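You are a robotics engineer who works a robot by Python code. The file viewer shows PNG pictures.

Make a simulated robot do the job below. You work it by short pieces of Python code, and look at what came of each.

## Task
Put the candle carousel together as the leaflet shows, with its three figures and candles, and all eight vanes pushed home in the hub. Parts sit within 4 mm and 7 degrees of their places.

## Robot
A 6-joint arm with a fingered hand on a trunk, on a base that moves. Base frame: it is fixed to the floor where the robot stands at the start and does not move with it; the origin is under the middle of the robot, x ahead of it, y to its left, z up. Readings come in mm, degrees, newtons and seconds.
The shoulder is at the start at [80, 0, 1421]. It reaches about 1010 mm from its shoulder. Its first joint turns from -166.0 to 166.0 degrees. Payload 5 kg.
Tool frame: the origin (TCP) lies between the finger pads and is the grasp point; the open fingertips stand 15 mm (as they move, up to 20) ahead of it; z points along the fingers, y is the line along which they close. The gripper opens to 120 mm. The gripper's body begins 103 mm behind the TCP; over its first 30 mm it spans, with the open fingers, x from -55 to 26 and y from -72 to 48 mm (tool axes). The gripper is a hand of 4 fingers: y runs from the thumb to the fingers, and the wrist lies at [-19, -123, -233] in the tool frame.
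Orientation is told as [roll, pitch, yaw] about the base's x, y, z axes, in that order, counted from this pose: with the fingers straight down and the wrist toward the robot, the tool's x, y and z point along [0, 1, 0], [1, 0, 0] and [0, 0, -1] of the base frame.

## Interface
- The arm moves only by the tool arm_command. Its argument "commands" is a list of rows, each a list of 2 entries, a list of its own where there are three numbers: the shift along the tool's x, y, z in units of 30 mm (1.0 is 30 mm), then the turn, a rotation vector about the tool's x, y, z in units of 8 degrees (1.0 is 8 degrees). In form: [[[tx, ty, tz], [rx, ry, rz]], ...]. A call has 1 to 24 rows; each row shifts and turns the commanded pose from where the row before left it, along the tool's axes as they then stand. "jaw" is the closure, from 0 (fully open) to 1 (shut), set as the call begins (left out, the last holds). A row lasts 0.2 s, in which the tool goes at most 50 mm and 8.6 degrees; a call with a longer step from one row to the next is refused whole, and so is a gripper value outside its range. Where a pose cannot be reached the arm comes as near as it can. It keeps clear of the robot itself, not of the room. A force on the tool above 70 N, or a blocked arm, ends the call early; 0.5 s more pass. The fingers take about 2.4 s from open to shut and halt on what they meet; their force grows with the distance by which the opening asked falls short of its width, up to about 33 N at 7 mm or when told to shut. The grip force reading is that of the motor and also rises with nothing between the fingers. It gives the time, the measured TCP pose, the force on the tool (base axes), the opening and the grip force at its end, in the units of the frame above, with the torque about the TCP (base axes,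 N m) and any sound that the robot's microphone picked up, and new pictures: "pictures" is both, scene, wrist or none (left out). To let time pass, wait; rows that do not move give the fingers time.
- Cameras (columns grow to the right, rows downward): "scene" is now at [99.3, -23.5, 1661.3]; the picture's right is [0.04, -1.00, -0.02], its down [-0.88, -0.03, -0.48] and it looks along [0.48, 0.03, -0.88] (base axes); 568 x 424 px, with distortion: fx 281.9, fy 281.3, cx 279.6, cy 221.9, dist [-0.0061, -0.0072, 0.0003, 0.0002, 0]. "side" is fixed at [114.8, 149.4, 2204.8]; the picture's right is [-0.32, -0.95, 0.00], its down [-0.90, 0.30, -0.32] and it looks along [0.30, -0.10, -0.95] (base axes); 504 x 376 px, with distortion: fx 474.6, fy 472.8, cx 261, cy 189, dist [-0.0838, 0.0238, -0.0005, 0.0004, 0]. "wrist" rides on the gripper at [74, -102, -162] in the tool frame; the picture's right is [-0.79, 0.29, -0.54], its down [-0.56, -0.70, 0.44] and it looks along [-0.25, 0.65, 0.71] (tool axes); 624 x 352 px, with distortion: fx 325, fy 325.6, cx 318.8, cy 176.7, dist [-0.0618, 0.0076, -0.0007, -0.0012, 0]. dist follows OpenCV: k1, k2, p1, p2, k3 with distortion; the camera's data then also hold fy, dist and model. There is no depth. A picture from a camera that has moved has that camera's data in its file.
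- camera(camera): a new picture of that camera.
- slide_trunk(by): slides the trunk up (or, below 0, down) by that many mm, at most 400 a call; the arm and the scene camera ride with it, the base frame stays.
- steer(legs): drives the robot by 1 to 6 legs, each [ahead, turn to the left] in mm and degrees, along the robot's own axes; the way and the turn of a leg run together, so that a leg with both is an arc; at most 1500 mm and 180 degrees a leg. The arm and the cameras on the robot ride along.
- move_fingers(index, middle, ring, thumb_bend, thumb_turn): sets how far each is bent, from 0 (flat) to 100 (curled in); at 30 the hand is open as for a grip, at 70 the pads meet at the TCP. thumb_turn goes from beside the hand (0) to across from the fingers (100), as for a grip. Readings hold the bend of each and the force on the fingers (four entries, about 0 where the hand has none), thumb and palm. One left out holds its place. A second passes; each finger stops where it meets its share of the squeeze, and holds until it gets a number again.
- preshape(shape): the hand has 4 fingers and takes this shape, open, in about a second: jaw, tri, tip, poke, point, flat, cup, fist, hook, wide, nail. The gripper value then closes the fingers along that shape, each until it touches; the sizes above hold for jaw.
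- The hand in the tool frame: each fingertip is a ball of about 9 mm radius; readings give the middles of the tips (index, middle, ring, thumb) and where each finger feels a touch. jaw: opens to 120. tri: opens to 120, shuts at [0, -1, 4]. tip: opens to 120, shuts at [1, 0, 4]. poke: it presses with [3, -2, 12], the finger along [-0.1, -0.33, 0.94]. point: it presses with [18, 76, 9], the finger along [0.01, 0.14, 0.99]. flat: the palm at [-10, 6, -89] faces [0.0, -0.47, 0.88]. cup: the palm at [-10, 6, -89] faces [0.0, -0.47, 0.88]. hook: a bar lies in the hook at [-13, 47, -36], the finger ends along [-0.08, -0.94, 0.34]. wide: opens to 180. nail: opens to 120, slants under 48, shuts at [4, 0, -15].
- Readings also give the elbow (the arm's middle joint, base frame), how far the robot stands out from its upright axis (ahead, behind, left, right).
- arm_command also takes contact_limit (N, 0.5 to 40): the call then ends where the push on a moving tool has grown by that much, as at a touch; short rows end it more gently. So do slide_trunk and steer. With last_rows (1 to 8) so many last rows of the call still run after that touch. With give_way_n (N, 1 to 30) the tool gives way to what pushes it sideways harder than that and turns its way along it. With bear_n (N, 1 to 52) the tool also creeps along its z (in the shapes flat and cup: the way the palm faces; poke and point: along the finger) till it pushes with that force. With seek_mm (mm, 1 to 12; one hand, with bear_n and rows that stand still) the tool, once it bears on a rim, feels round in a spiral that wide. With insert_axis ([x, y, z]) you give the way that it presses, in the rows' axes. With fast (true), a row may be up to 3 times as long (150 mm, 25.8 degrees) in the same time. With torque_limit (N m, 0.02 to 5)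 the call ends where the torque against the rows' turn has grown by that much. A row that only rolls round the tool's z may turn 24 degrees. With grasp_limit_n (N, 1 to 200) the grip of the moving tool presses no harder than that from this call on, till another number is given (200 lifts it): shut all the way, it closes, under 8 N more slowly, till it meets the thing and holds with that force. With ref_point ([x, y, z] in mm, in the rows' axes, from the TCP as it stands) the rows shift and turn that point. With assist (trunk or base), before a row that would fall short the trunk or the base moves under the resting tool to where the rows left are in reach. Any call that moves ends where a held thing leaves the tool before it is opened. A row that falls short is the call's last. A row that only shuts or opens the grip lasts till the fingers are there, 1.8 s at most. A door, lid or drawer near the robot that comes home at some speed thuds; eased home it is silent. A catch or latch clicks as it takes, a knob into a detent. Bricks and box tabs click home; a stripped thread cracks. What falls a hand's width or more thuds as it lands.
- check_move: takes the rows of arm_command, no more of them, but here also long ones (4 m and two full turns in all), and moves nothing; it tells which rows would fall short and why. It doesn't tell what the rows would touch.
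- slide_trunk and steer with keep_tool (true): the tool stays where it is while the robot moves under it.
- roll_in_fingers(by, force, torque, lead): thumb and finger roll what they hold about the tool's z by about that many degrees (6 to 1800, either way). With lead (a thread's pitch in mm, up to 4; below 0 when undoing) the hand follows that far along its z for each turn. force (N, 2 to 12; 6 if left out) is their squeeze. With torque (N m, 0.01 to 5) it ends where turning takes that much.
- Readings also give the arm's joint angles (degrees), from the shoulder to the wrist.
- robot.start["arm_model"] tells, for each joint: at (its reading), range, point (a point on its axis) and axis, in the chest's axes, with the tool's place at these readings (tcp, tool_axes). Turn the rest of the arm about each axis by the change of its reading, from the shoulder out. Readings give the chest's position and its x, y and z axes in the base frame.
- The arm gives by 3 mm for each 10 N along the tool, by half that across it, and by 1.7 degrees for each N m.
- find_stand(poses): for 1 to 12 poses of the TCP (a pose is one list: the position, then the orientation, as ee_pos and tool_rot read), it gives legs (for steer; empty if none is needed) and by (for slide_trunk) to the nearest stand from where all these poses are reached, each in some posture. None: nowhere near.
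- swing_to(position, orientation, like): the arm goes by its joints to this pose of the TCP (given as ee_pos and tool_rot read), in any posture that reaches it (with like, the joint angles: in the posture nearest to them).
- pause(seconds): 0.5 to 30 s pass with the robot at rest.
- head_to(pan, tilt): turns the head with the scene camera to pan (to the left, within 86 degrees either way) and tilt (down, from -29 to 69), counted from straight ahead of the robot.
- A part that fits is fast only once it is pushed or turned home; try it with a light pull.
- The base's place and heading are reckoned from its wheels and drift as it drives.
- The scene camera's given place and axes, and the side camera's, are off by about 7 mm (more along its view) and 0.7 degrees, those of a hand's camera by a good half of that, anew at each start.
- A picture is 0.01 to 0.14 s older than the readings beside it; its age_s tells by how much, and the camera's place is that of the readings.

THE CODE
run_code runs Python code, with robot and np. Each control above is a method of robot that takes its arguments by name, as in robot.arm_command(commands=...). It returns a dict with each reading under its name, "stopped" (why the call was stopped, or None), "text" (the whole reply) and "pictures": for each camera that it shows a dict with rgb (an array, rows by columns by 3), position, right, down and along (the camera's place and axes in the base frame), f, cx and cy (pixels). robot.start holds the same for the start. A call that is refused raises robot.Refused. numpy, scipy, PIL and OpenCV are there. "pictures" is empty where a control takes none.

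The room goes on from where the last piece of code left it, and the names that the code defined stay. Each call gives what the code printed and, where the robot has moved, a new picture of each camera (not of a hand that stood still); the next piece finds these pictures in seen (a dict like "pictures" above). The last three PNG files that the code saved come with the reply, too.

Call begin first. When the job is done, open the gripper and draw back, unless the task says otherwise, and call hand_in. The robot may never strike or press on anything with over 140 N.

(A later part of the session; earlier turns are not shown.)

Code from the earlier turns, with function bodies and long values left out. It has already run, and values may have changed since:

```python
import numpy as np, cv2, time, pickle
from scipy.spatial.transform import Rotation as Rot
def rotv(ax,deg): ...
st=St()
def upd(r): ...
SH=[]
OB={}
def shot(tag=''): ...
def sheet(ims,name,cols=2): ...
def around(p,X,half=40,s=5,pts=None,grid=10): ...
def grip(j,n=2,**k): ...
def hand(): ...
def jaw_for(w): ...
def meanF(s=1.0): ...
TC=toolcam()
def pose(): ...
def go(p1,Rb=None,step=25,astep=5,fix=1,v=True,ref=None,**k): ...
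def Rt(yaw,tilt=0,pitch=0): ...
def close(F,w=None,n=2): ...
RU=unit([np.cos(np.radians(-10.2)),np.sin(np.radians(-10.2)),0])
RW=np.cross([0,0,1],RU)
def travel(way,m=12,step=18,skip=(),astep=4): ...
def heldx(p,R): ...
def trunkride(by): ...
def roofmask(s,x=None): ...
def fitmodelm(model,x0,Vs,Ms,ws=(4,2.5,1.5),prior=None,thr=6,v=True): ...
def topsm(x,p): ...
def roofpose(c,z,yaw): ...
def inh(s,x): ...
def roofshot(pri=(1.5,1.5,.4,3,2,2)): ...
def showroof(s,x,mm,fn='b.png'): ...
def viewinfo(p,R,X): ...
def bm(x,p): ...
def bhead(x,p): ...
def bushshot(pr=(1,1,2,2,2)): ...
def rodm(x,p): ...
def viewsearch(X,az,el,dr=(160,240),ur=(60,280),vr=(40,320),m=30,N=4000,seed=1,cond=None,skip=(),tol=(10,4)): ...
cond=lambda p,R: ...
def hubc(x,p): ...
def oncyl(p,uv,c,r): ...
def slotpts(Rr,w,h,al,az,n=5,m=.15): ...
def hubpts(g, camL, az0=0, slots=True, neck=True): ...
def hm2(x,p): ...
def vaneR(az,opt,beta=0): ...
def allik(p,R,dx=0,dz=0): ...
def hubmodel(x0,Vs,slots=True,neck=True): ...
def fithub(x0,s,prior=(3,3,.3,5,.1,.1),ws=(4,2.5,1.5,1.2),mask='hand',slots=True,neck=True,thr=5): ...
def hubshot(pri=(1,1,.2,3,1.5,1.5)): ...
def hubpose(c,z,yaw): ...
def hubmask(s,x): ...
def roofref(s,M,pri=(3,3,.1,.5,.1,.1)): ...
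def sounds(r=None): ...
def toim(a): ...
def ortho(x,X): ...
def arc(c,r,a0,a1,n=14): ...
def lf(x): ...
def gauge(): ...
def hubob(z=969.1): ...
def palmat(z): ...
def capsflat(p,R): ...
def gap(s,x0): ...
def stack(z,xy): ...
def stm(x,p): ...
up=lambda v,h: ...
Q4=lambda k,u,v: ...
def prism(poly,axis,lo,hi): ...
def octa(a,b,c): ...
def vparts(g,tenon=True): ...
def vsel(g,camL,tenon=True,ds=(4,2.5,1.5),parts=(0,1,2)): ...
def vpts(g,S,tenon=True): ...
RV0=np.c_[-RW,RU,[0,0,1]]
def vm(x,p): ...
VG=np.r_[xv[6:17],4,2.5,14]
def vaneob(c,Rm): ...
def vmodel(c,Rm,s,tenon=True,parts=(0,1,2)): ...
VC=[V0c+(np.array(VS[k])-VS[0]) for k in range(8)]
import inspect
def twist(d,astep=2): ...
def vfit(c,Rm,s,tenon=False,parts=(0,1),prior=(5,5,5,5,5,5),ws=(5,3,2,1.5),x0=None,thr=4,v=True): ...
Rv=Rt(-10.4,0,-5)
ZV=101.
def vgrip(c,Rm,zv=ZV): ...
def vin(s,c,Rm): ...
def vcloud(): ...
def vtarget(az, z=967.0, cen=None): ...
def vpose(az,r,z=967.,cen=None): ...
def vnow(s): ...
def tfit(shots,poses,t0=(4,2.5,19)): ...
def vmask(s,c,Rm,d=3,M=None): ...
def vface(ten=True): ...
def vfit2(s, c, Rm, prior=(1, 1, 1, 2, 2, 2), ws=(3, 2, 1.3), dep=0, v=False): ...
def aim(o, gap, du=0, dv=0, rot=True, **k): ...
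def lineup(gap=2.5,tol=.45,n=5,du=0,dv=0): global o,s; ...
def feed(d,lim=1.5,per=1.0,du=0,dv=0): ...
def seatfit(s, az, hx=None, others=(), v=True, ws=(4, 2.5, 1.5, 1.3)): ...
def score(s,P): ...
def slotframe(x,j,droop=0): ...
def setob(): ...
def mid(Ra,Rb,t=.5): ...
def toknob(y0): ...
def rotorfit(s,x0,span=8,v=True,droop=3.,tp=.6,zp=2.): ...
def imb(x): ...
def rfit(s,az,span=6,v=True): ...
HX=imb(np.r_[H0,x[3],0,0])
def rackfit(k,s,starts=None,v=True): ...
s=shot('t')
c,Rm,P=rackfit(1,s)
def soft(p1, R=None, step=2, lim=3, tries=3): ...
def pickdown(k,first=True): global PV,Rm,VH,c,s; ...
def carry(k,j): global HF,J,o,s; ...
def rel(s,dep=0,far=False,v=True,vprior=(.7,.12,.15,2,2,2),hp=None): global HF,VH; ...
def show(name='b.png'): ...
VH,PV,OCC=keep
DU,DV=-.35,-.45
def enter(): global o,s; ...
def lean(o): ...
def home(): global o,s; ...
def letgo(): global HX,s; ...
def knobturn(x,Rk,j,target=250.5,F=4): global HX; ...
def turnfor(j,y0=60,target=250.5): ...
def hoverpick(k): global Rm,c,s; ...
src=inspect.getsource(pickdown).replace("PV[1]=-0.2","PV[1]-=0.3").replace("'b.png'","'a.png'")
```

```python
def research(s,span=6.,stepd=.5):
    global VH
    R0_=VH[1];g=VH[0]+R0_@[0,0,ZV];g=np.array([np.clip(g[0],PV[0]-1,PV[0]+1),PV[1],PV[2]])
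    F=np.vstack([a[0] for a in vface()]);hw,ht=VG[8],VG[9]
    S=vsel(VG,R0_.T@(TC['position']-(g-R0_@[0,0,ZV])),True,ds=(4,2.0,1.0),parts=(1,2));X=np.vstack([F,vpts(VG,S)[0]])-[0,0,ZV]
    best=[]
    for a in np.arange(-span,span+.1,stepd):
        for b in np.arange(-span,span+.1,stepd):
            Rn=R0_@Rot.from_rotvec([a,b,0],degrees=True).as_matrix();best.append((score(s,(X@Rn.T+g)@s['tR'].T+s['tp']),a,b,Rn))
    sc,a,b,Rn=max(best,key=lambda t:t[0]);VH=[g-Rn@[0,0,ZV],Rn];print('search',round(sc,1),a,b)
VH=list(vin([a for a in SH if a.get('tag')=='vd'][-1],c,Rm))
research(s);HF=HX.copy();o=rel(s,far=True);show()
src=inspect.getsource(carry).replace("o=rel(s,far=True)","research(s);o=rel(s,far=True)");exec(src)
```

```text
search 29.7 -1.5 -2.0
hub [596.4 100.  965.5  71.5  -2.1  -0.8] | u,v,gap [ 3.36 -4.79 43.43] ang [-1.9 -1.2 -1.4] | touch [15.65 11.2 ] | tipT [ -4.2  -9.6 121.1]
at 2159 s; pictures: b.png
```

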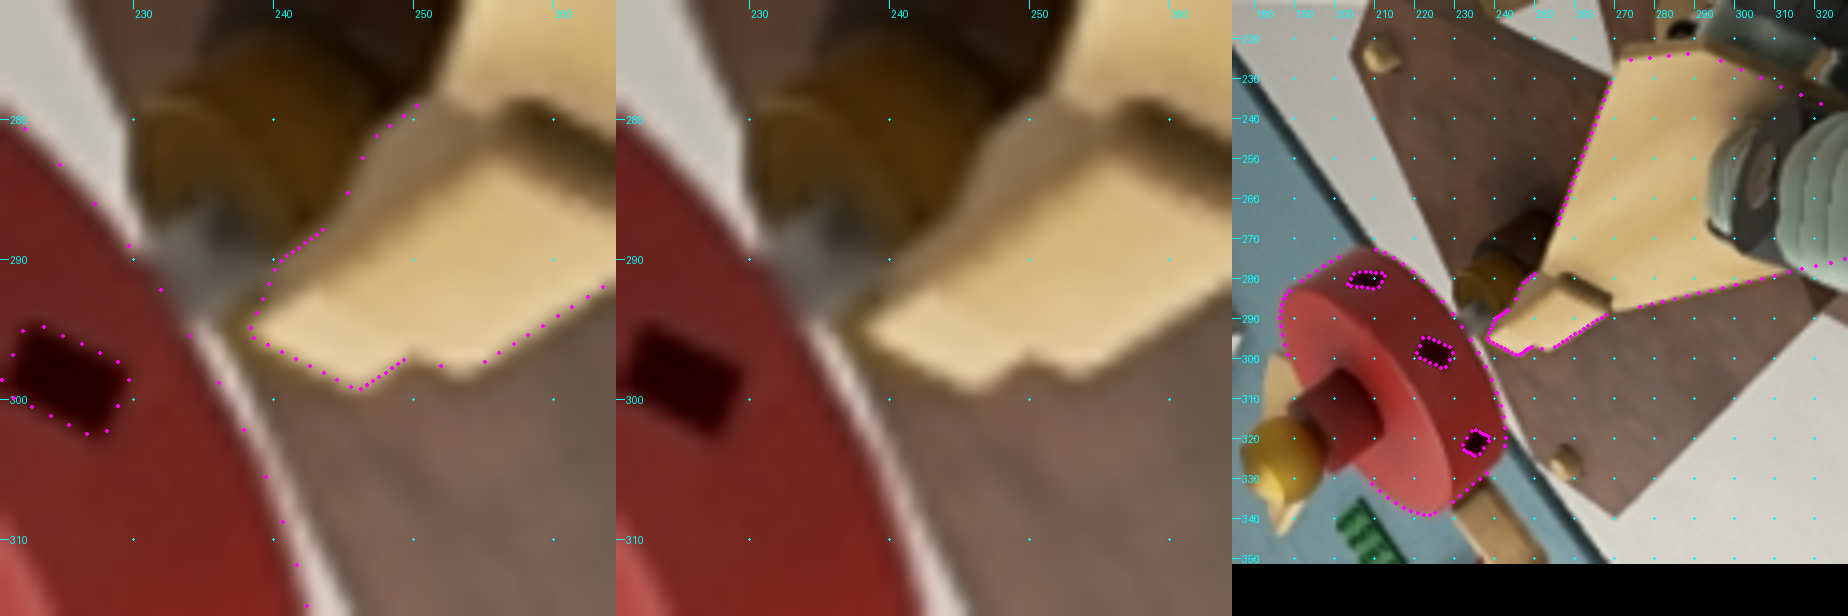

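```python
PV[1]=-.7
def lineup(gap=3.,tol=.6,n=3,du=0,dv=0):
    global o,s
    for i in range(n):
        e=o['e'];aim(o,gap,du+(e[0]-du)*.3,dv+(e[1]-dv)*.3,rot=False,step=2);s=shot('t');o=rel(s)
        if np.abs(o['e'][:2]-[du,dv]).max()<tol: break
def enter():
    global o,s
    aim(o,20,DU,DV);s=shot('t');research(s,2);o=rel(s,far=True)
    aim(o,8,DU,DV,step=3);s=shot('t');research(s,1.5);o=rel(s)
    lineup(3.2,.6,3,DU,DV)
    e=o['e'];stp=feed(e[2]+4.5,lim=2,du=np.clip(DU-e[0],-1,1)*.7,dv=np.clip(DV-e[1],-1,1)*.7);s=shot('t');o=rel(s,dep=5);show()
    return (not stp) and o['e'][2]<-2.5 and np.abs(o['e'][:2]-[DU,DV]).max()<.9 and st.f[2]<.6
o=rel(s,far=True);print(enter())
```

```text
hub [596.5 100.2 965.4  71.5  -2.1  -0.8] | u,v,gap [ 3.39 -4.82 43.34] ang [-2.1 -1.2 -1.3] | touch [15.67 11.15] | tipT [ -4.3  -9.6 121.3]
search 28.9 0.0 2.0
hub [597.9 100.5 966.   71.3  -2.   -0.9] | u,v,gap [-4.12 -2.1  20.86] ang [-1.   2.1  2.3] | touch [0.9  6.31] | tipT [  0.5 -11.2 121.3]
search 30.0 -0.5 -0.5
hub [596.7  99.4 965.8  71.4  -2.   -0.9] | u,v,gap [ 0.26 -0.48  7.64] ang [ 0.3 -0.3  0. ] | touch [2.54 2.75] | tipT [ -0.7 -11.3 121.3]
hub [596.5  99.7 965.9  71.3  -2.1  -0.9] | u,v,gap [-0.44  1.69  3.59] ang [ 0.7 -0.3  0.1] | touch [0.63 3.21] | tipT [ -0.1 -10.3 121.4]
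hub [597.   99.3 965.7  71.7  -2.1  -1. ] | u,v,gap [-1.79 -0.41  2.82] ang [0.9 0.2 0.1] | touch [-0.97  0.79] | tipT [  0.  -10.3 121.4]
hub [597.1  99.7 965.6  71.6  -2.1  -1.1] | u,v,gap [-0.24 -0.29  3.63] ang [0.9 0.2 0. ] | touch [0.83 1.26] | tipT [  0.  -10.4 121.4]
feed: stop None F(u,v,out) [0.19 0.13 0.07] TCP r 151.2 []
hub [596.8  98.7 966.3  72.1  -2.   -1. ] | u,v,gap [-0.36 -0.73 -5.64] ang [ 0.9  1.  -0.3] | touch [-1.96 -3.16] | tipT [  0.6 -11.2 121.4]
True
at 2176 s; pictures: scene, wrist, side, b.png
```

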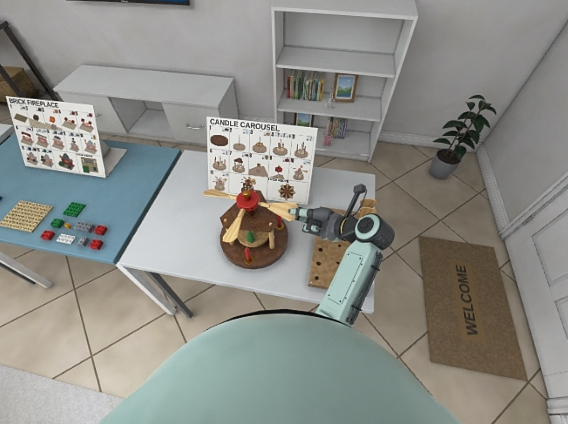

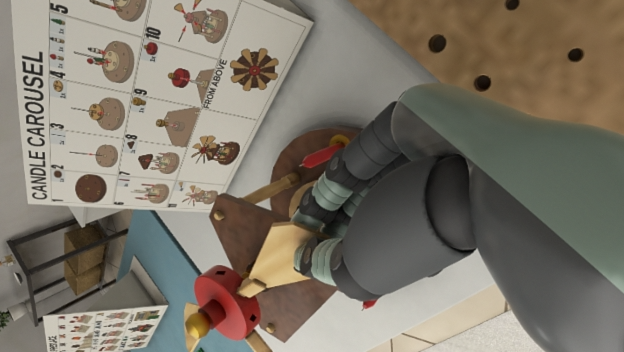

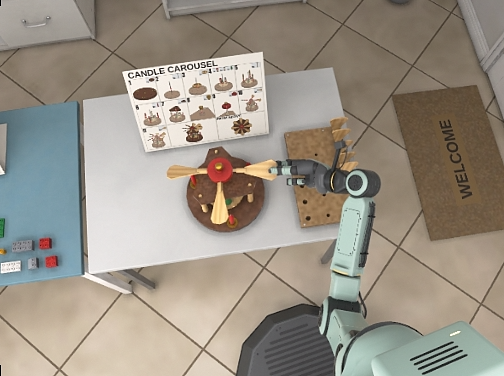

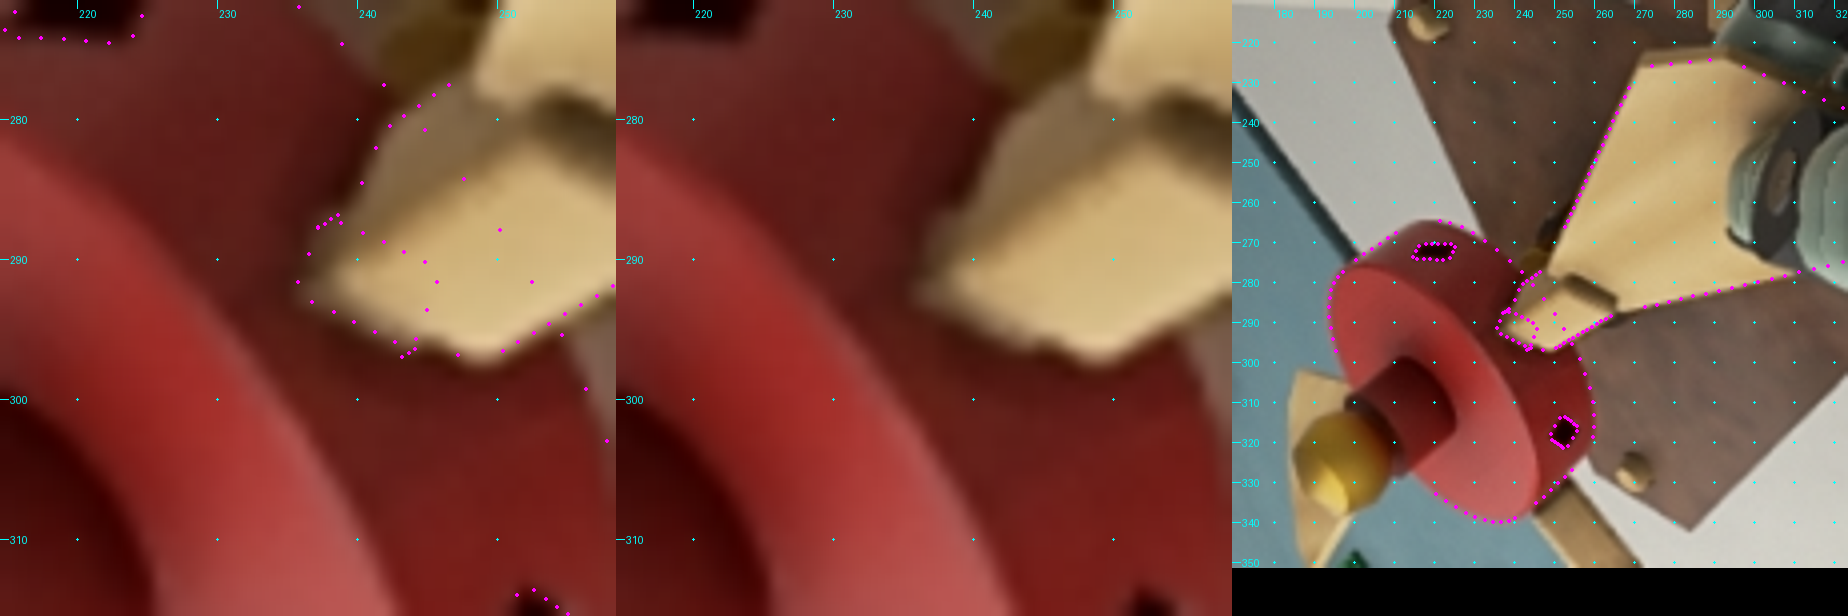

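```python
home();letgo()
```

```text
feed: stop None F(u,v,out) [ 0.06  0.17 -0.14] TCP r 142.4 []
hub [597.2  99.1 966.2  71.3  -2.2  -1.1] | u,v,gap [  0.03  -0.82 -14.1 ] ang [ 0.6 -0.1 -0.5] | touch [-4.16 -6.78] | tipT [ -0.1 -10.5 121.4]
feed: stop None F(u,v,out) [ 0.15  0.31 -0.  ] TCP r 139.3 []
hub [597.1 100.4 965.7  71.1  -2.5  -1.1] | u,v,gap [ -0.07  -0.82 -15.34] ang [-0.  -0.2 -1.4] | touch [-4.66 -7.17] | tipT [ -0.9 -11.  121.3]
   lean -0.4
feed: stop None F(u,v,out) [-0.28  0.02  0.3 ] TCP r 138.2 []
hub [597.4 101.2 965.9  71.   -3.   -1.1] | u,v,gap [  0.05  -0.63 -15.46] ang [-0.1 -0.2 -1.8] | touch [-4.57 -6.92] | tipT [ -1.2 -10.3 121.4]
   lean 0.4
feed: stop None F(u,v,out) [-0.1   0.22  0.13] TCP r 136.4 []
hub [597.2 103.3 966.5  71.   -3.1  -1.3] | u,v,gap [ -0.03  -0.76 -15.72] ang [-0.2  0.1 -1.4] | touch [-4.71 -7.1 ] | tipT [ -0.5 -10.4 121.4]
   lean 2.4
feed: stop None F(u,v,out) [0.21 0.36 1.13] TCP r 135.6 []
hub [597.2 103.2 965.2  70.3  -3.5  -0.7] | u,v,gap [  0.11  -0.62 -15.69] ang [-0.1 -0.3 -1. ] | touch [-4.59 -6.85] | tipT [ -0.6  -8.4 121.5]
   lean 2.3
  w 11.0 gf 0.0 ff [0.0, 0.1, 0.0, 0.0, 0.0, 0.0] tips [[11.1, 14.5, 5.3], [-11.8, 14.5, 5.3], [-33.0, -8.1, -66.1], [0.1, -15.4, 2.9]] 
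  w 28.2 gf 0.0 ff [0.0, 0.1, 0.1, 0.0, 0.0, 0.0] tips [[10.5, 23.0, 4.3], [-12.0, 23.3, 5.2], [-33.0, -8.1, -66.1], [-0.3, -24.9, 4.0]] 
  w 28.2 gf 0.1 ff [0.0, 0.0, 0.0, 0.0, 0.0, 0.0] tips [[10.5, 23.0, 4.3], [-12.0, 23.3, 5.2], [-33.0, -8.1, -66.1], [-0.3, -24.9, 4.0]] 
t 2209.0 pos [538.7, -62.0, 967.5] rot [76.8, 60.4, -32.5] F [-0.1, 0.5, -0.2] M [0.0, 0.0, -0.01] w 28.2 gf 0.1 stop: None
fit [597.15  99.36 965.21  68.49  -1.68  -2.21   3.61] med [(0.21, 69), (0.19, 66)]
at 2209 s; pictures: scene, wrist, side, a.png, b.png
```

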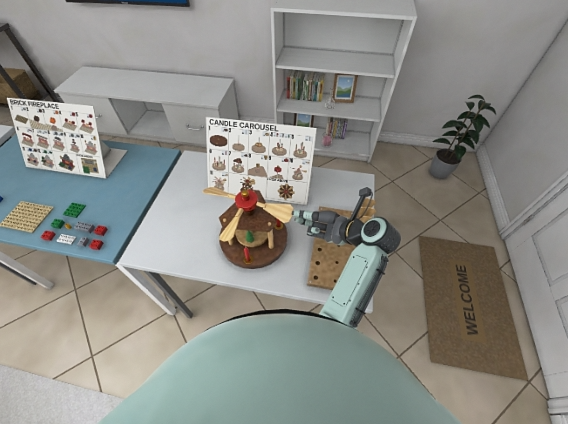

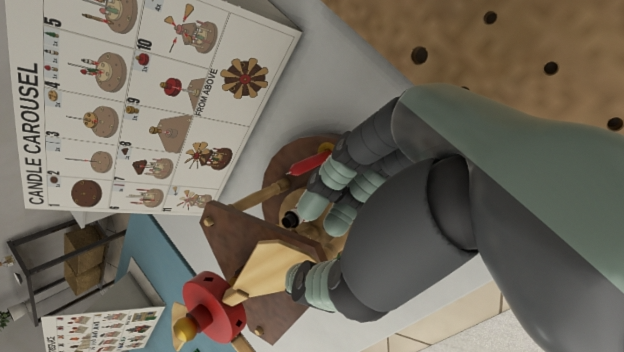

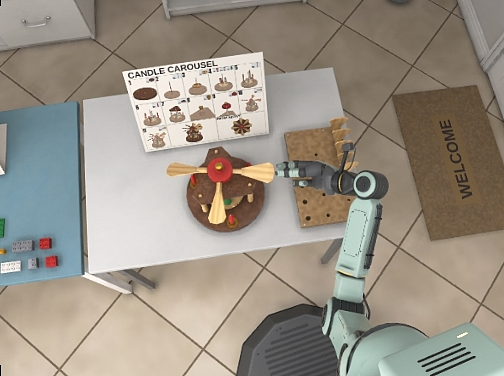

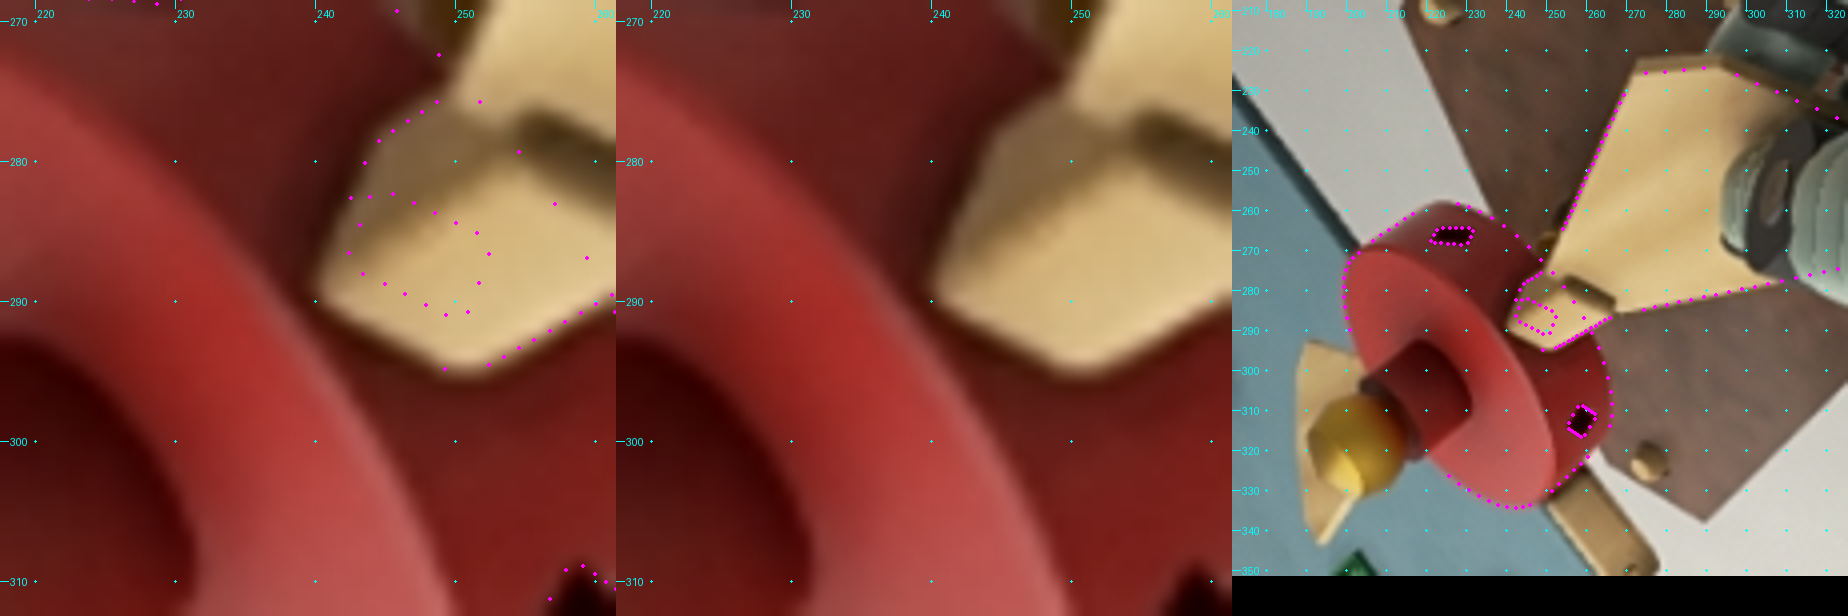

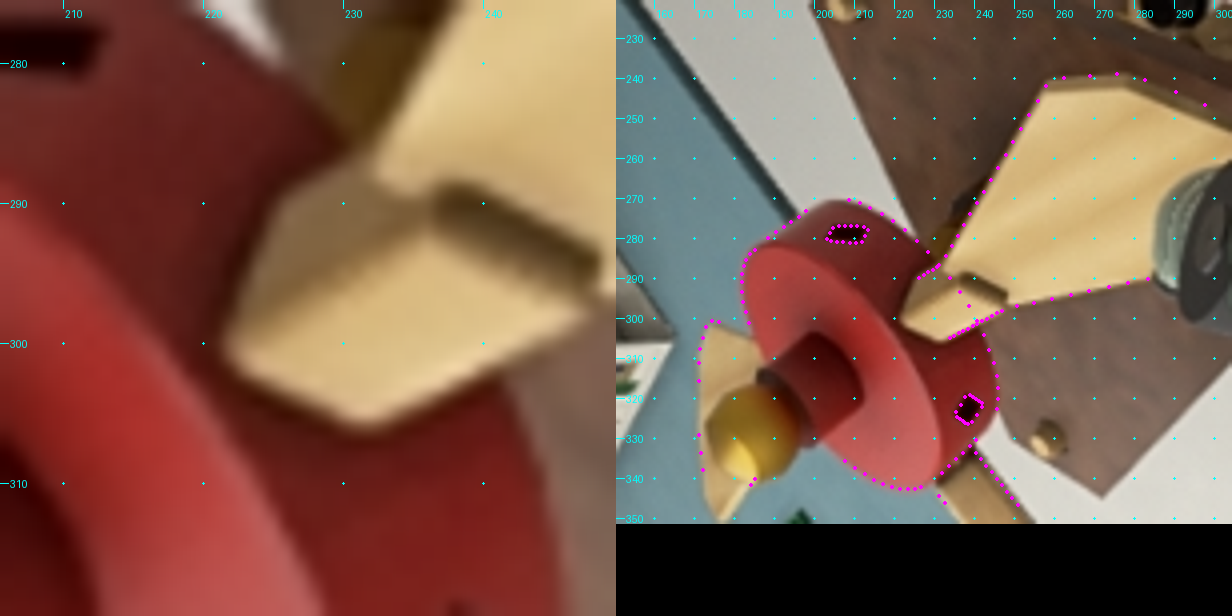

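```python
turnfor(6,y0=59)
print('slot faces',(HX[3]+270)%360)
assert 245<(HX[3]+270)%360<256
hoverpick(3)
```

```text
[536.09 -77.14 974.53] [ 76.57  60.38 -32.68] clear (20.9, 'f1', 'rv4') ikerr 0.0 jump 1 [ 31.81  11.03   0.   103.32  50.71 -97.15  77.24]
[ 535.11  -79.97 1028.53] [ 61.49  43.66 -29.02] clear (26.2, 'f1', 'rv4') ikerr 0.0 jump 4 [  30.06   18.32    0.    107.92   46.67 -106.62   62.37]
[ 590.  -40. 1058.] [ 0.05 -2.86 18.09] clear (43.6, 'f1', 'rv4') ikerr 0.0 jump 5 [   9.23   27.      0.    114.32   17.32 -104.27  -18.23]
t 2223.4 pos [590.0, -40.1, 1060.3] rot [0.1, -2.6, 18.4] F [-1.1, -0.4, 0.2] M [0.02, -0.03, 0.01] w 28.2 gf 0.1 stop: None
  w 34.6 gf 0.0 ff [0.1, 0.1, 0.0, 0.1, 0.0, 0.0] tips [[0.5, 26.9, 5.1], [-11.1, -5.1, -54.8], [-33.0, -8.1, -66.1], [0.4, -28.5, 3.8]] 
[ 597.   97. 1050.] [ 0.05 -2.86 57.09] clear (34.9, 'f0', 'hub') ikerr 0.0 jump 4 [   2.17   32.48    0.    103.12   35.75 -108.43  -40.03]
t 2232.0 pos [595.0, 97.5, 1051.7] rot [0.3, -2.5, 57.0] F [-0.1, -0.3, 0.5] M [0.01, -0.01, 0.03] w 34.6 gf 0.1 stop: None
fit [596.88  99.11 965.71  69.1   -1.86  -1.43   2.21] med [(0.11, 39), (0.3, 131)]
  w 24.9 gf 0.1 ff [0.1, 0.1, 0.1, 0.0, 0.0, 0.0] tips [[1.3, 22.1, 4.5], [-11.1, -5.1, -54.8], [-33.0, -8.1, -66.1], [0.7, -23.5, 3.8]] 
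  w 19.4 gf 4.0 ff [3.7, 0.1, 0.1, 0.0, 4.0, 0.0] tips [[1.5, 17.8, 4.7], [-10.5, -5.1, -61.1], [-33.5, -8.0, -71.7], [-0.7, -19.0, 3.6]] [[3.0, 10.9, 4.0], None, None, [-0.2, -11.2, 4.7]]
  w 19.2 gf 4.5 ff [3.9, 0.0, 0.1, 0.0, 4.0, 0.0] tips [[1.5, 17.8, 4.7], [-10.7, -4.3, -63.3], [-33.6, -7.0, -74.4], [-0.7, -19.0, 3.6]] [[2.4, 10.8, 4.2], None, None, [0.2, -10.1, 4.3]]
fit [598.08  98.96 965.72  71.46  -2.71  -1.37   1.67] med [(0.12, 35), (0.31, 129)]
turn -90.96458415776914
t 2248.0 pos [595.3, 100.9, 1000.7] rot [0.0, -2.7, 11.8] F [0.2, 0.0, 0.0] M [0.05, 0.0, 0.0] w 16.1 gf 4.3 stop: None
fit [595.79  99.38 965.72  25.98  -2.84  -0.33   2.17] med [(0.2, 35), (0.33, 132)]
  w 16.1 gf 4.3 ff [4.1, 0.1, 0.0, 0.1, 4.1, 0.0] tips [[1.0, 18.6, 5.4], [-11.1, -3.6, -65.1], [-33.6, -7.0, -74.4], [1.0, -18.4, 4.1]] [[0.4, 11.4, 5.2], None, None, [0.2, -10.4, 4.9]]
t 2254.6 pos [597.4, 100.5, 1001.6] rot [-0.1, -2.6, -33.6] F [0.2, 0.3, 2.9] M [0.04, 0.01, 0.02] w 15.1 gf 4.3 stop: None
fit [596.88  98.52 965.72 -17.66  -2.49   0.78   1.59] med [(0.14, 32), (0.27, 126)]
  w 15.1 gf 4.3 ff [4.3, 0.0, 0.0, 0.0, 4.3, 0.1] tips [[2.3, 17.7, 5.4], [-11.1, -3.6, -65.1], [-33.6, -7.0, -74.4], [-0.3, -18.8, 4.0]] [[1.4, 11.1, 5.8], None, None, [1.0, -10.4, 3.7]]
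  w 39.6 gf 0.1 ff [0.0, 0.1, 0.0, 0.1, 0.0, 0.0] tips [[1.4, 27.6, 5.2], [-10.7, -5.1, -55.4], [-33.4, -8.7, -66.4], [-0.7, -28.6, 3.0]] 
t 2260.5 pos [596.6, 99.8, 1052.3] rot [-0.1, -2.6, -33.8] F [-0.9, -0.3, -0.5] M [0.01, -0.01, 0.01] w 39.6 gf 0.0 stop: None
fit [596.68  99.62 965.73 -17.95  -2.25   0.68   1.95] med [(0.19, 42), (0.3, 133)]
slot faces 252.04914063925168
[ 590.  -40. 1055.] [  0.  -3. -10.] clear (41.8, 'th', 'hub') ikerr 0.0 jump 7 [   3.98   23.97    0.    120.29   -3.61 -103.81    3.34]
[ 558.81 -170.   1020.  ] [  0.   -5.  -10.4] clear (137.1, 'th', 'hub') ikerr 0.0 jump 4 [ 21.91  18.99   0.   119.57   8.24 -96.59  -7.95]
[ 527.61 -284.85  954.25] [  0.   -5.  -10.4] clear (62.9, 'f0', 'vane4') ikerr 0.0 jump 3 [ 36.95  17.09   0.   108.94  18.02 -86.95 -21.6 ]
t 2275.8 pos [526.1, -285.8, 956.1] rot [-0.2, -4.7, -10.3] F [-1.1, -0.7, -0.6] M [-0.01, -0.03, 0.01] w 39.6 gf 0.1 stop: None
  w 11.2 gf 0.0 ff [0.0, 0.0, 0.0, 0.0, 0.1, 0.0] tips [[11.1, 14.5, 4.7], [-10.5, 15.0, 3.7], [-33.1, -8.3, -65.0], [0.3, -15.7, 3.5]] 
rack 3 score 24.7 off [-1.   1.2 -0. ] top(RU,RW) [2.8 1. ] yaw -10.2
rack 3 score 26.9 off [-0.2  1.7 -0. ] top(RU,RW) [3.4 1.4] yaw -10.1
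blade top in tool [ 0.35 -1.68 26.71]
at 2285 s; pictures: scene, wrist, side, b.png, a.png
```

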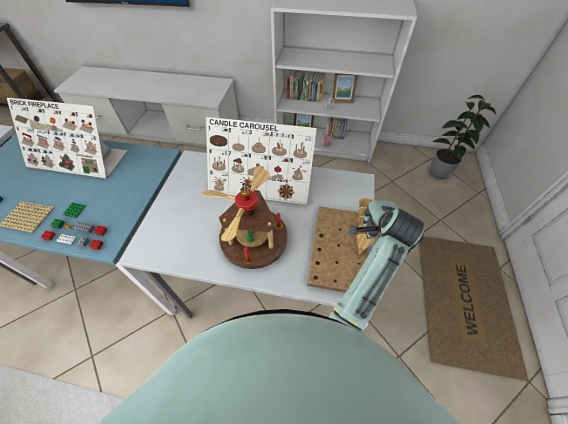

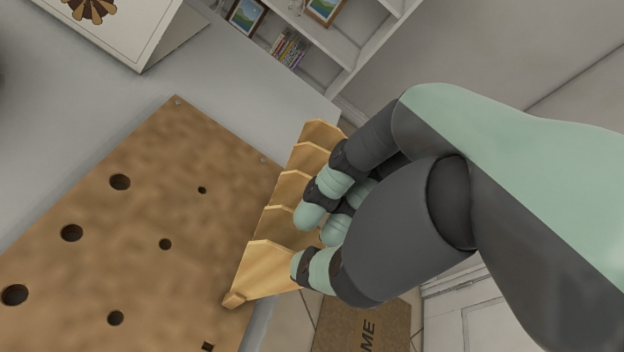

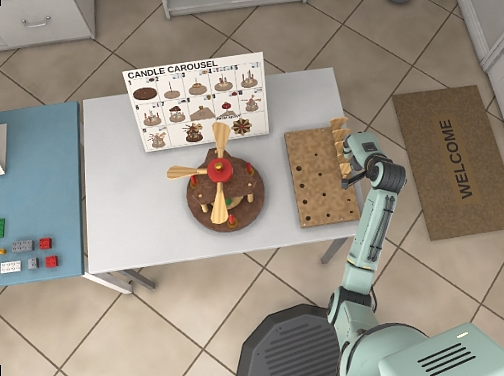

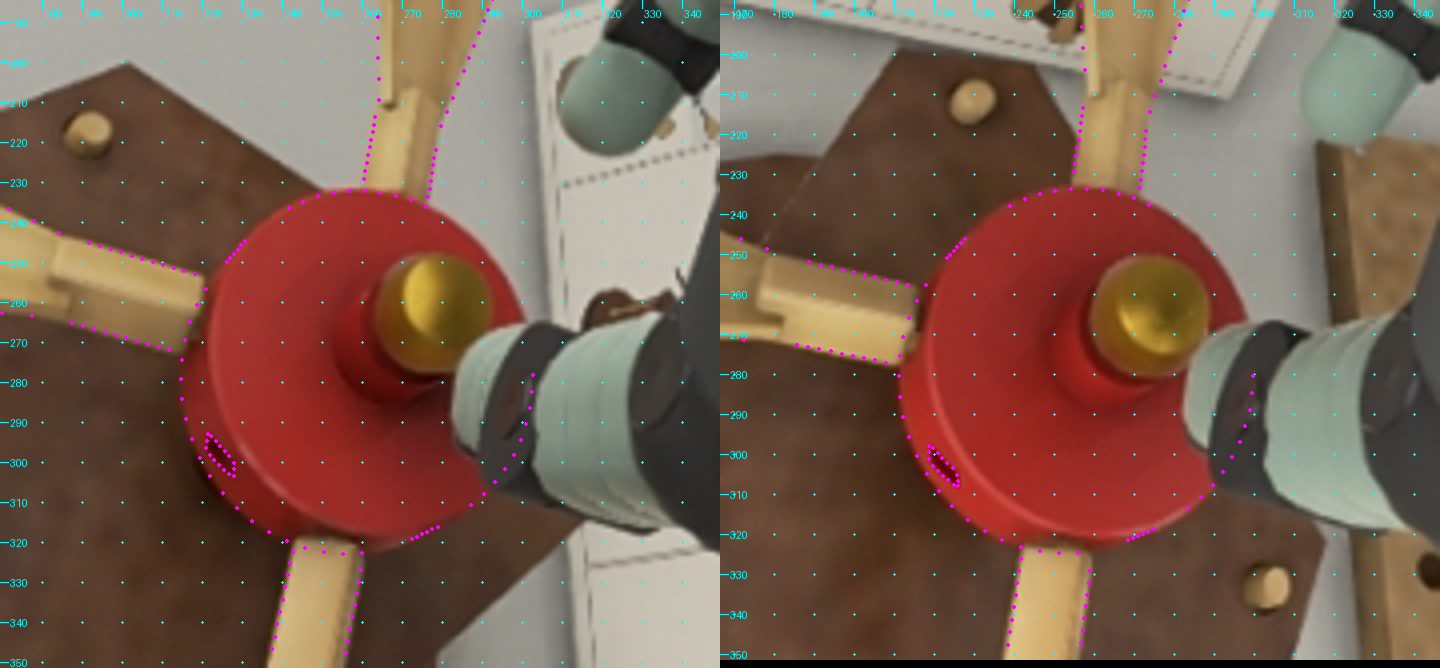

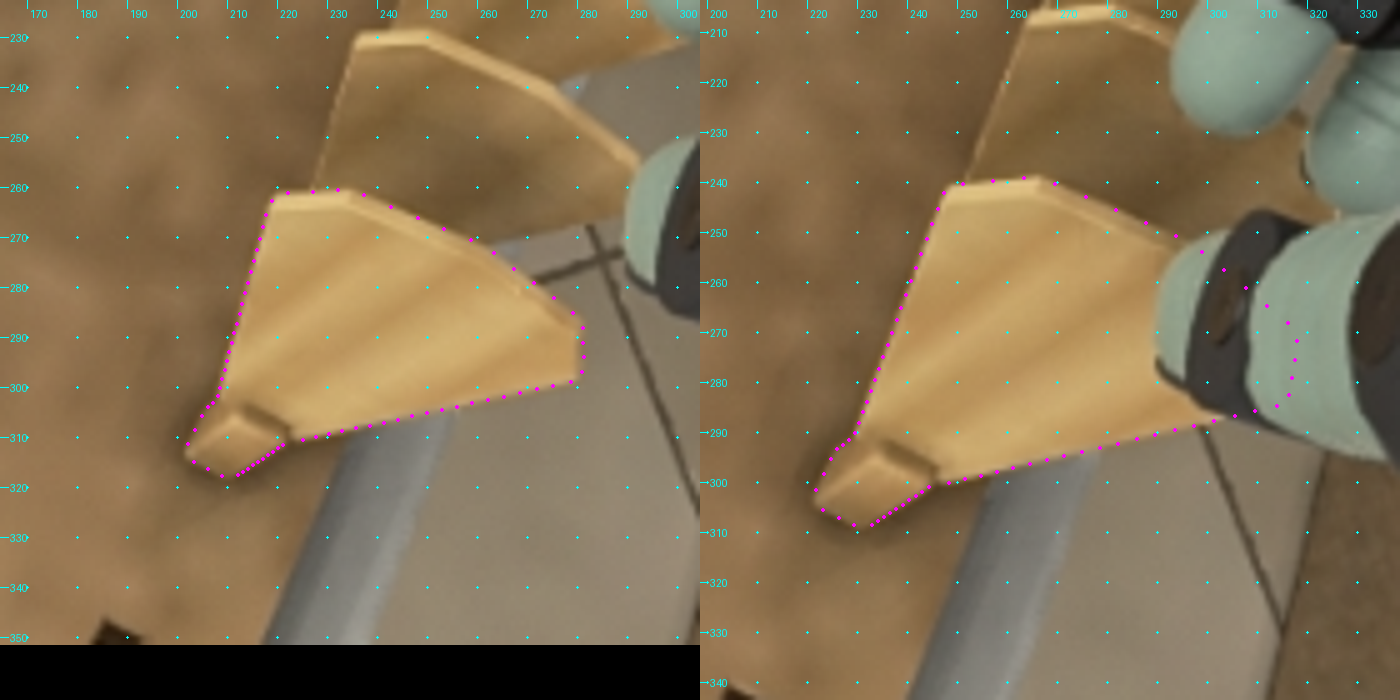

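```python
def pickdown(k,first=True):
    global c,Rm,VH,s,PV
    Rw_=rotv(RW,-1.5)@RV0;c0=VC[k]-[0,0,8]+Rw_[:,2]*8;c0=c0+(c-VC[k])*np.array([.8,.8,0]);side=(Rm[:,2]@RW)*109
    g=vgrip(c0,Rw_)+RW*side;top=(c+Rm[:,2]*105-(c0+Rw_[:,2]*105))@RU;print('to lean back by',round(top,1))
    if first:
        g1=vgrip(c,Rm,113)-RU*2;go(g1+Rm[:,2]*10,Rv,step=4,fix=0,v=False);soft(g1,Rv,3)
    if top>1.5: g=g-RU*1.5;soft(g+[0,0,9],Rv,1.5)
    else: g=vgrip(c,Rm)-RU*1.5
    soft(g,Rv,3);hand()
    s=shot('vc');c,Rm,P=rackfit(k,s);b=s['tR'].T@(c+Rm@[0,0,ZV]-s['tp']);print('blade at pinch in tool',b)
    assert abs(b[1])<6.5 and abs(b[0])<4
    p,R=pose();go(p+R@np.array([b[0]*.8,np.clip(b[1]+.3,-1.5,2.0),0]),step=3,fix=0,v=False)
    close(12);print(meanF())
    s=shot('vd');c,Rm,P=rackfit(k,s);VH=list(vin(s,c,Rm));PV=VH[0]+VH[1]@[0,0,ZV];print('pinch',PV,'tipT',VH[0]-VH[1][:,2]*17)
    assert abs(PV[1])<2.2 and abs(PV[0])<2.5 and 1<PV[2]<7 and st.r['finger_force']>9
    PV[1]=PV[1]*.5-.25
    sheet([around(s,c+[0,0,80],70,5,pts=P)],'a.png',1)
pickdown(3);carry(3,6);show()
```

```text
to lean back by 6.5
  w 11.2 gf 0.0 ff [0.0, 0.1, 0.0, 0.0, 0.0, 0.1] tips [[11.1, 14.5, 4.7], [-10.5, 15.0, 3.7], [-33.1, -8.3, -65.0], [0.3, -15.7, 3.5]] 
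rack 3 score 28.7 off [-1.6  1.1 -0. ] top(RU,RW) [-1.7  0.8] yaw -10.0
blade at pinch in tool [0.51 2.02 4.32]
  w 0.4 gf 12.1 ff [5.4, 5.3, 0.0, 0.1, 10.6, 0.0] tips [[11.9, 9.3, 4.7], [-11.6, 8.7, 5.1], [-32.8, -8.0, -73.0], [-0.1, -7.9, 3.1]] [[11.4, 2.2, 4.5], [-11.3, 2.4, 5.0], None, [-0.2, -0.5, 4.0]]
  w 0.3 gf 12.0 ff [5.3, 5.6, 0.0, 0.0, 10.8, 0.0] tips [[11.9, 9.3, 4.7], [-11.0, 9.2, 3.8], [-33.0, -6.1, -77.1], [-0.1, -7.9, 3.1]] [[10.5, 1.7, 4.3], [-11.1, 2.8, 3.6], None, [0.4, -1.1, 3.7]]
[ 0.18 -0.35  0.01]
rack 3 score 27.7 off [-0.9  1.6 -0. ] top(RU,RW) [-1.4  1.2] yaw -9.5
pinch [0.03 0.95 4.73] tipT [  0.31  -9.34 122.28]
held clear [(np.float64(41.7), 'vane4'), (np.float64(51.8), 'vane4'), (np.float64(37.6), 'hub')]
[ 515.08 -281.21  956.39] [  0.    -5.02 -10.36] clear (51.2, 'f1', 'vane4') ikerr 0.0 jump 5 [ 34.87  15.34   0.   111.81  15.94 -87.64 -20.31]
[ 514.98 -205.    985.  ] [ 36.24  23.89 -32.45] clear (79.0, 'f1', 'vane4') ikerr 0.0 jump 6 [  36.64   22.06    0.    104.98   30.48 -107.36   28.38]
[534.89 -91.31 974.54] [ 76.67  59.94 -31.88] clear (96.0, 'f1', 'vane4') ikerr 0.0 jump 6 [ 33.51  12.22   0.   101.7   51.47 -98.31  75.17]
t 2312.6 pos [535.4, -93.3, 975.5] rot [76.5, 59.7, -32.1] F [0.5, 0.0, 0.0] M [0.0, 0.0, 0.04] w 0.9 gf 12.1 stop: None
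  w 0.9 gf 12.1 ff [5.3, 5.4, 0.0, 0.0, 10.8, 0.0] tips [[10.7, 7.6, 3.6], [-11.0, 9.2, 3.8], [-32.8, -5.3, -78.1], [0.6, -9.3, 3.2]] [[10.4, 2.3, 3.5], [-11.0, 1.8, 2.5], None, [-0.4, -0.9, 4.1]]
search 30.0 1.0 -0.5
hub [597.3  99.1 965.8 -17.9  -2.5   0.5] | u,v,gap [ 0.39  2.96 45.15] ang [ 1.1 -0.  -0.7] | touch [12.7  22.63] | tipT [ -0.3  -7.5 122.3]
at 2313 s; pictures: scene, wrist, side, a.png, b.png
```

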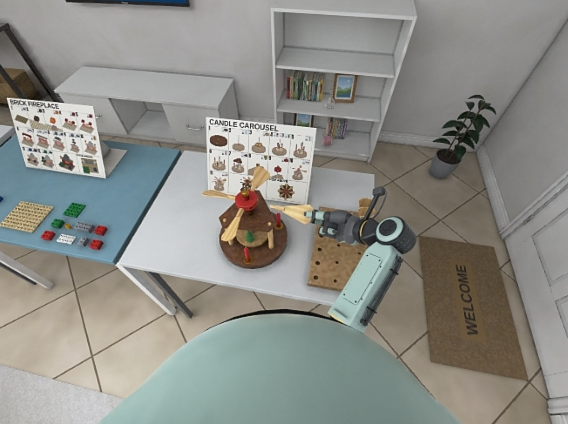

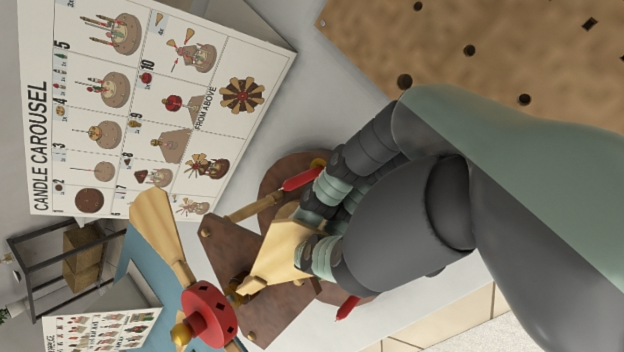

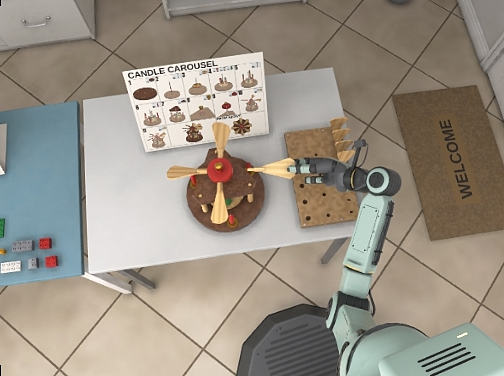

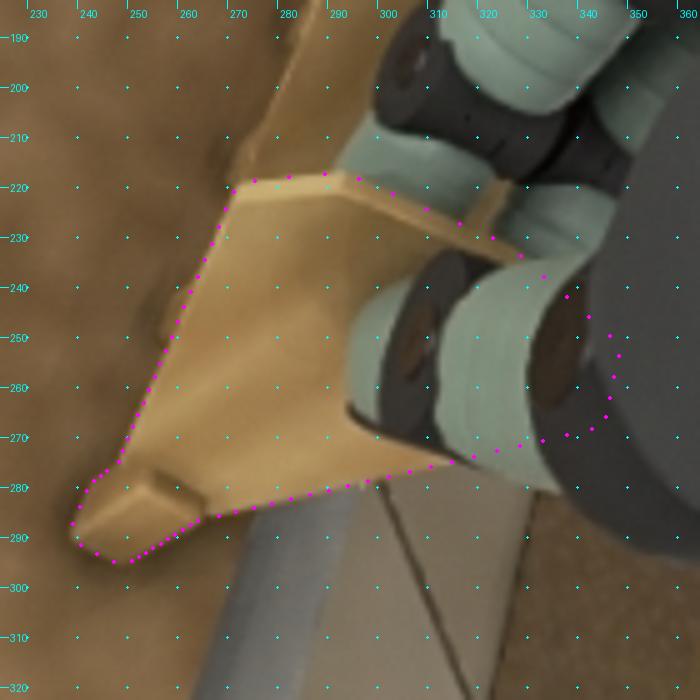

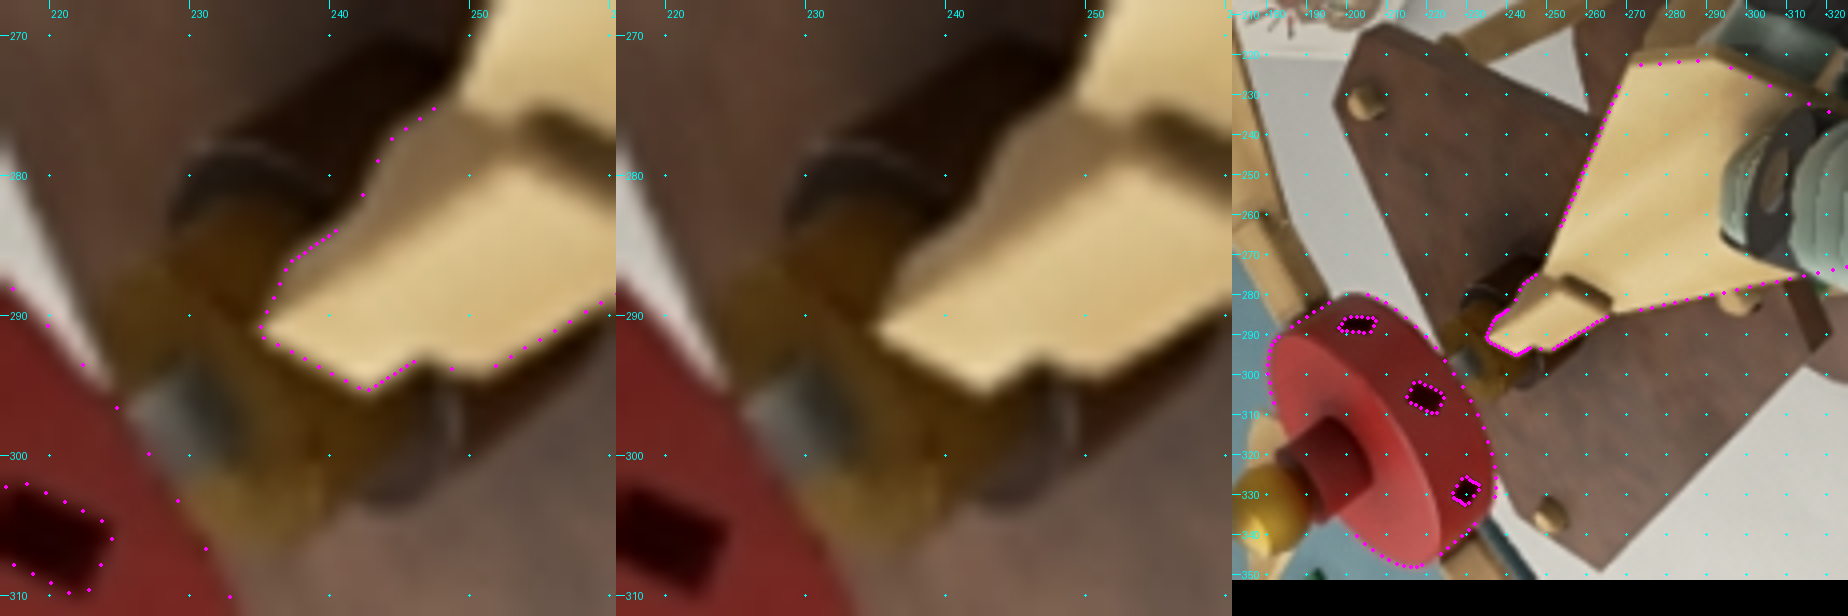

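```python
ok=enter();print('entered',ok)
if ok: home();letgo()
```

```text
search 29.9 0.0 0.0
hub [597.1 100.1 965.9 -17.8  -2.6   0.6] | u,v,gap [ 0.64 -0.38 18.93] ang [ 0.2 -0.  -0.4] | touch [5.72 7.51] | tipT [ -0.2  -7.4 122.3]
search 30.0 0.0 0.0
hub [597.4  99.4 966.  -17.7  -2.5   0.6] | u,v,gap [-2.26 -1.07  8.01] ang [-0.3  0.5 -0.2] | touch [-0.2   2.19] | tipT [ -0.3  -7.4 122.3]
hub [597.1  99.7 965.5 -17.6  -2.5   0.6] | u,v,gap [ 0.13 -0.16  3.01] ang [ 0.2  0.6 -0.4] | touch [0.9  1.07] | tipT [  0.1  -6.5 122.5]
feed: stop None F(u,v,out) [-0.39  0.37 -0.16] TCP r 151.9 []
hub [596.8 100.3 965.5 -16.3  -2.6   0.6] | u,v,gap [-0.27 -0.91 -3.71] ang [ 0.9  1.8 -0.1] | touch [-1.15 -2.48] | tipT [  0.   -6.1 122.4]
entered True
feed: stop None F(u,v,out) [0.34 0.1  0.12] TCP r 141.8 []
hub [596.   99.5 965.9 -15.8  -2.9   0.6] | u,v,gap [ -0.01  -0.13 -15.1 ] ang [ 1.   2.1 -0.2] | touch [-3.45 -6.5 ] | tipT [ -0.5  -5.9 122.4]
feed: stop None F(u,v,out) [ 0.04 -0.01  0.15] TCP r 140.0 []
hub [597.6 100.2 965.8 -16.5  -2.9   0.6] | u,v,gap [ -0.12  -0.32 -15.5 ] ang [ 0.7  1.8 -0.2] | touch [-3.76 -6.75] | tipT [ -0.2  -5.8 122.4]
   lean 0.2
feed: stop None F(u,v,out) [0.02 0.32 0.5 ] TCP r 138.5 []
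hub [596.9 101.3 965.8 -16.8  -3.2   0.6] | u,v,gap [ -0.03  -0.41 -15.7 ] ang [ 0.   1.7 -0.2] | touch [-3.76 -6.76] | tipT [  0.2  -6.3 122.4]
   lean 1.1
feed: stop None F(u,v,out) [0.35 0.12 0.68] TCP r 137.9 []
hub [598.1 101.6 966.3 -17.8  -2.3   0.5] | u,v,gap [  0.53  -0.27 -16.31] ang [-0.1  0.3 -0.1] | touch [-3.74 -6.97] | tipT [ -0.1  -7.1 122.4]
   lean 1.8
feed: stop None F(u,v,out) [ 0.08 -0.22  0.8 ] TCP r 137.7 []
hub [598.9 101.3 966.2 -18.   -2.    0.5] | u,v,gap [  0.59  -0.08 -16.48] ang [-0.1  0.2 -0.1] | touch [-3.77 -6.89] | tipT [ -0.   -7.3 122.4]
   lean 1.7
feed: stop None F(u,v,out) [0.28 0.06 2.82] TCP r 136.0 []
hub [598.6 102.8 965.4 -18.1  -1.9   0.7] | u,v,gap [  0.48   0.02 -16.55] ang [0.5 0.3 0.4] | touch [-3.9  -6.93] | tipT [  0.1  -6.1 122.3]
   lean 3.0
feed: stop None F(u,v,out) [0.03 0.53 2.03] TCP r 136.8 []
hub [598.7 101.3 966.7 -18.2  -2.3   0.6] | u,v,gap [  0.55   0.34 -16.7 ] ang [0.5 0.1 0.3] | touch [-3.9  -6.57] | tipT [ -0.2  -5.2 122.4]
   lean 1.7
  w 9.5 gf 0.1 ff [0.0, 0.0, 0.1, 0.1, 0.1, 0.0] tips [[11.3, 12.8, 4.2], [-11.5, 14.0, 4.5], [-33.4, -8.1, -66.4], [-0.5, -13.9, 3.6]] 
  w 30.4 gf 0.0 ff [0.1, 0.1, 0.1, 0.0, 0.0, 0.0] tips [[11.1, 23.9, 4.1], [-11.3, 24.5, 4.2], [-33.4, -8.1, -66.4], [0.0, -26.2, 2.7]] 
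  w 30.4 gf 0.0 ff [0.0, 0.0, 0.1, 0.1, 0.1, 0.0] tips [[11.1, 23.9, 4.1], [-11.3, 24.5, 4.2], [-33.4, -8.1, -66.4], [0.0, -26.2, 2.7]] 
t 2362.8 pos [541.6, -63.9, 968.2] rot [79.5, 59.5, -28.9] F [0.8, 0.9, -0.1] M [-0.02, 0.0, -0.01] w 30.4 gf 0.0 stop: None
fit [597.26  99.51 965.48 -20.42  -1.52  -0.21   3.27] med [(0.18, 49), (0.17, 117)]
at 2363 s; pictures: scene, wrist, side, a.png, b.png
```

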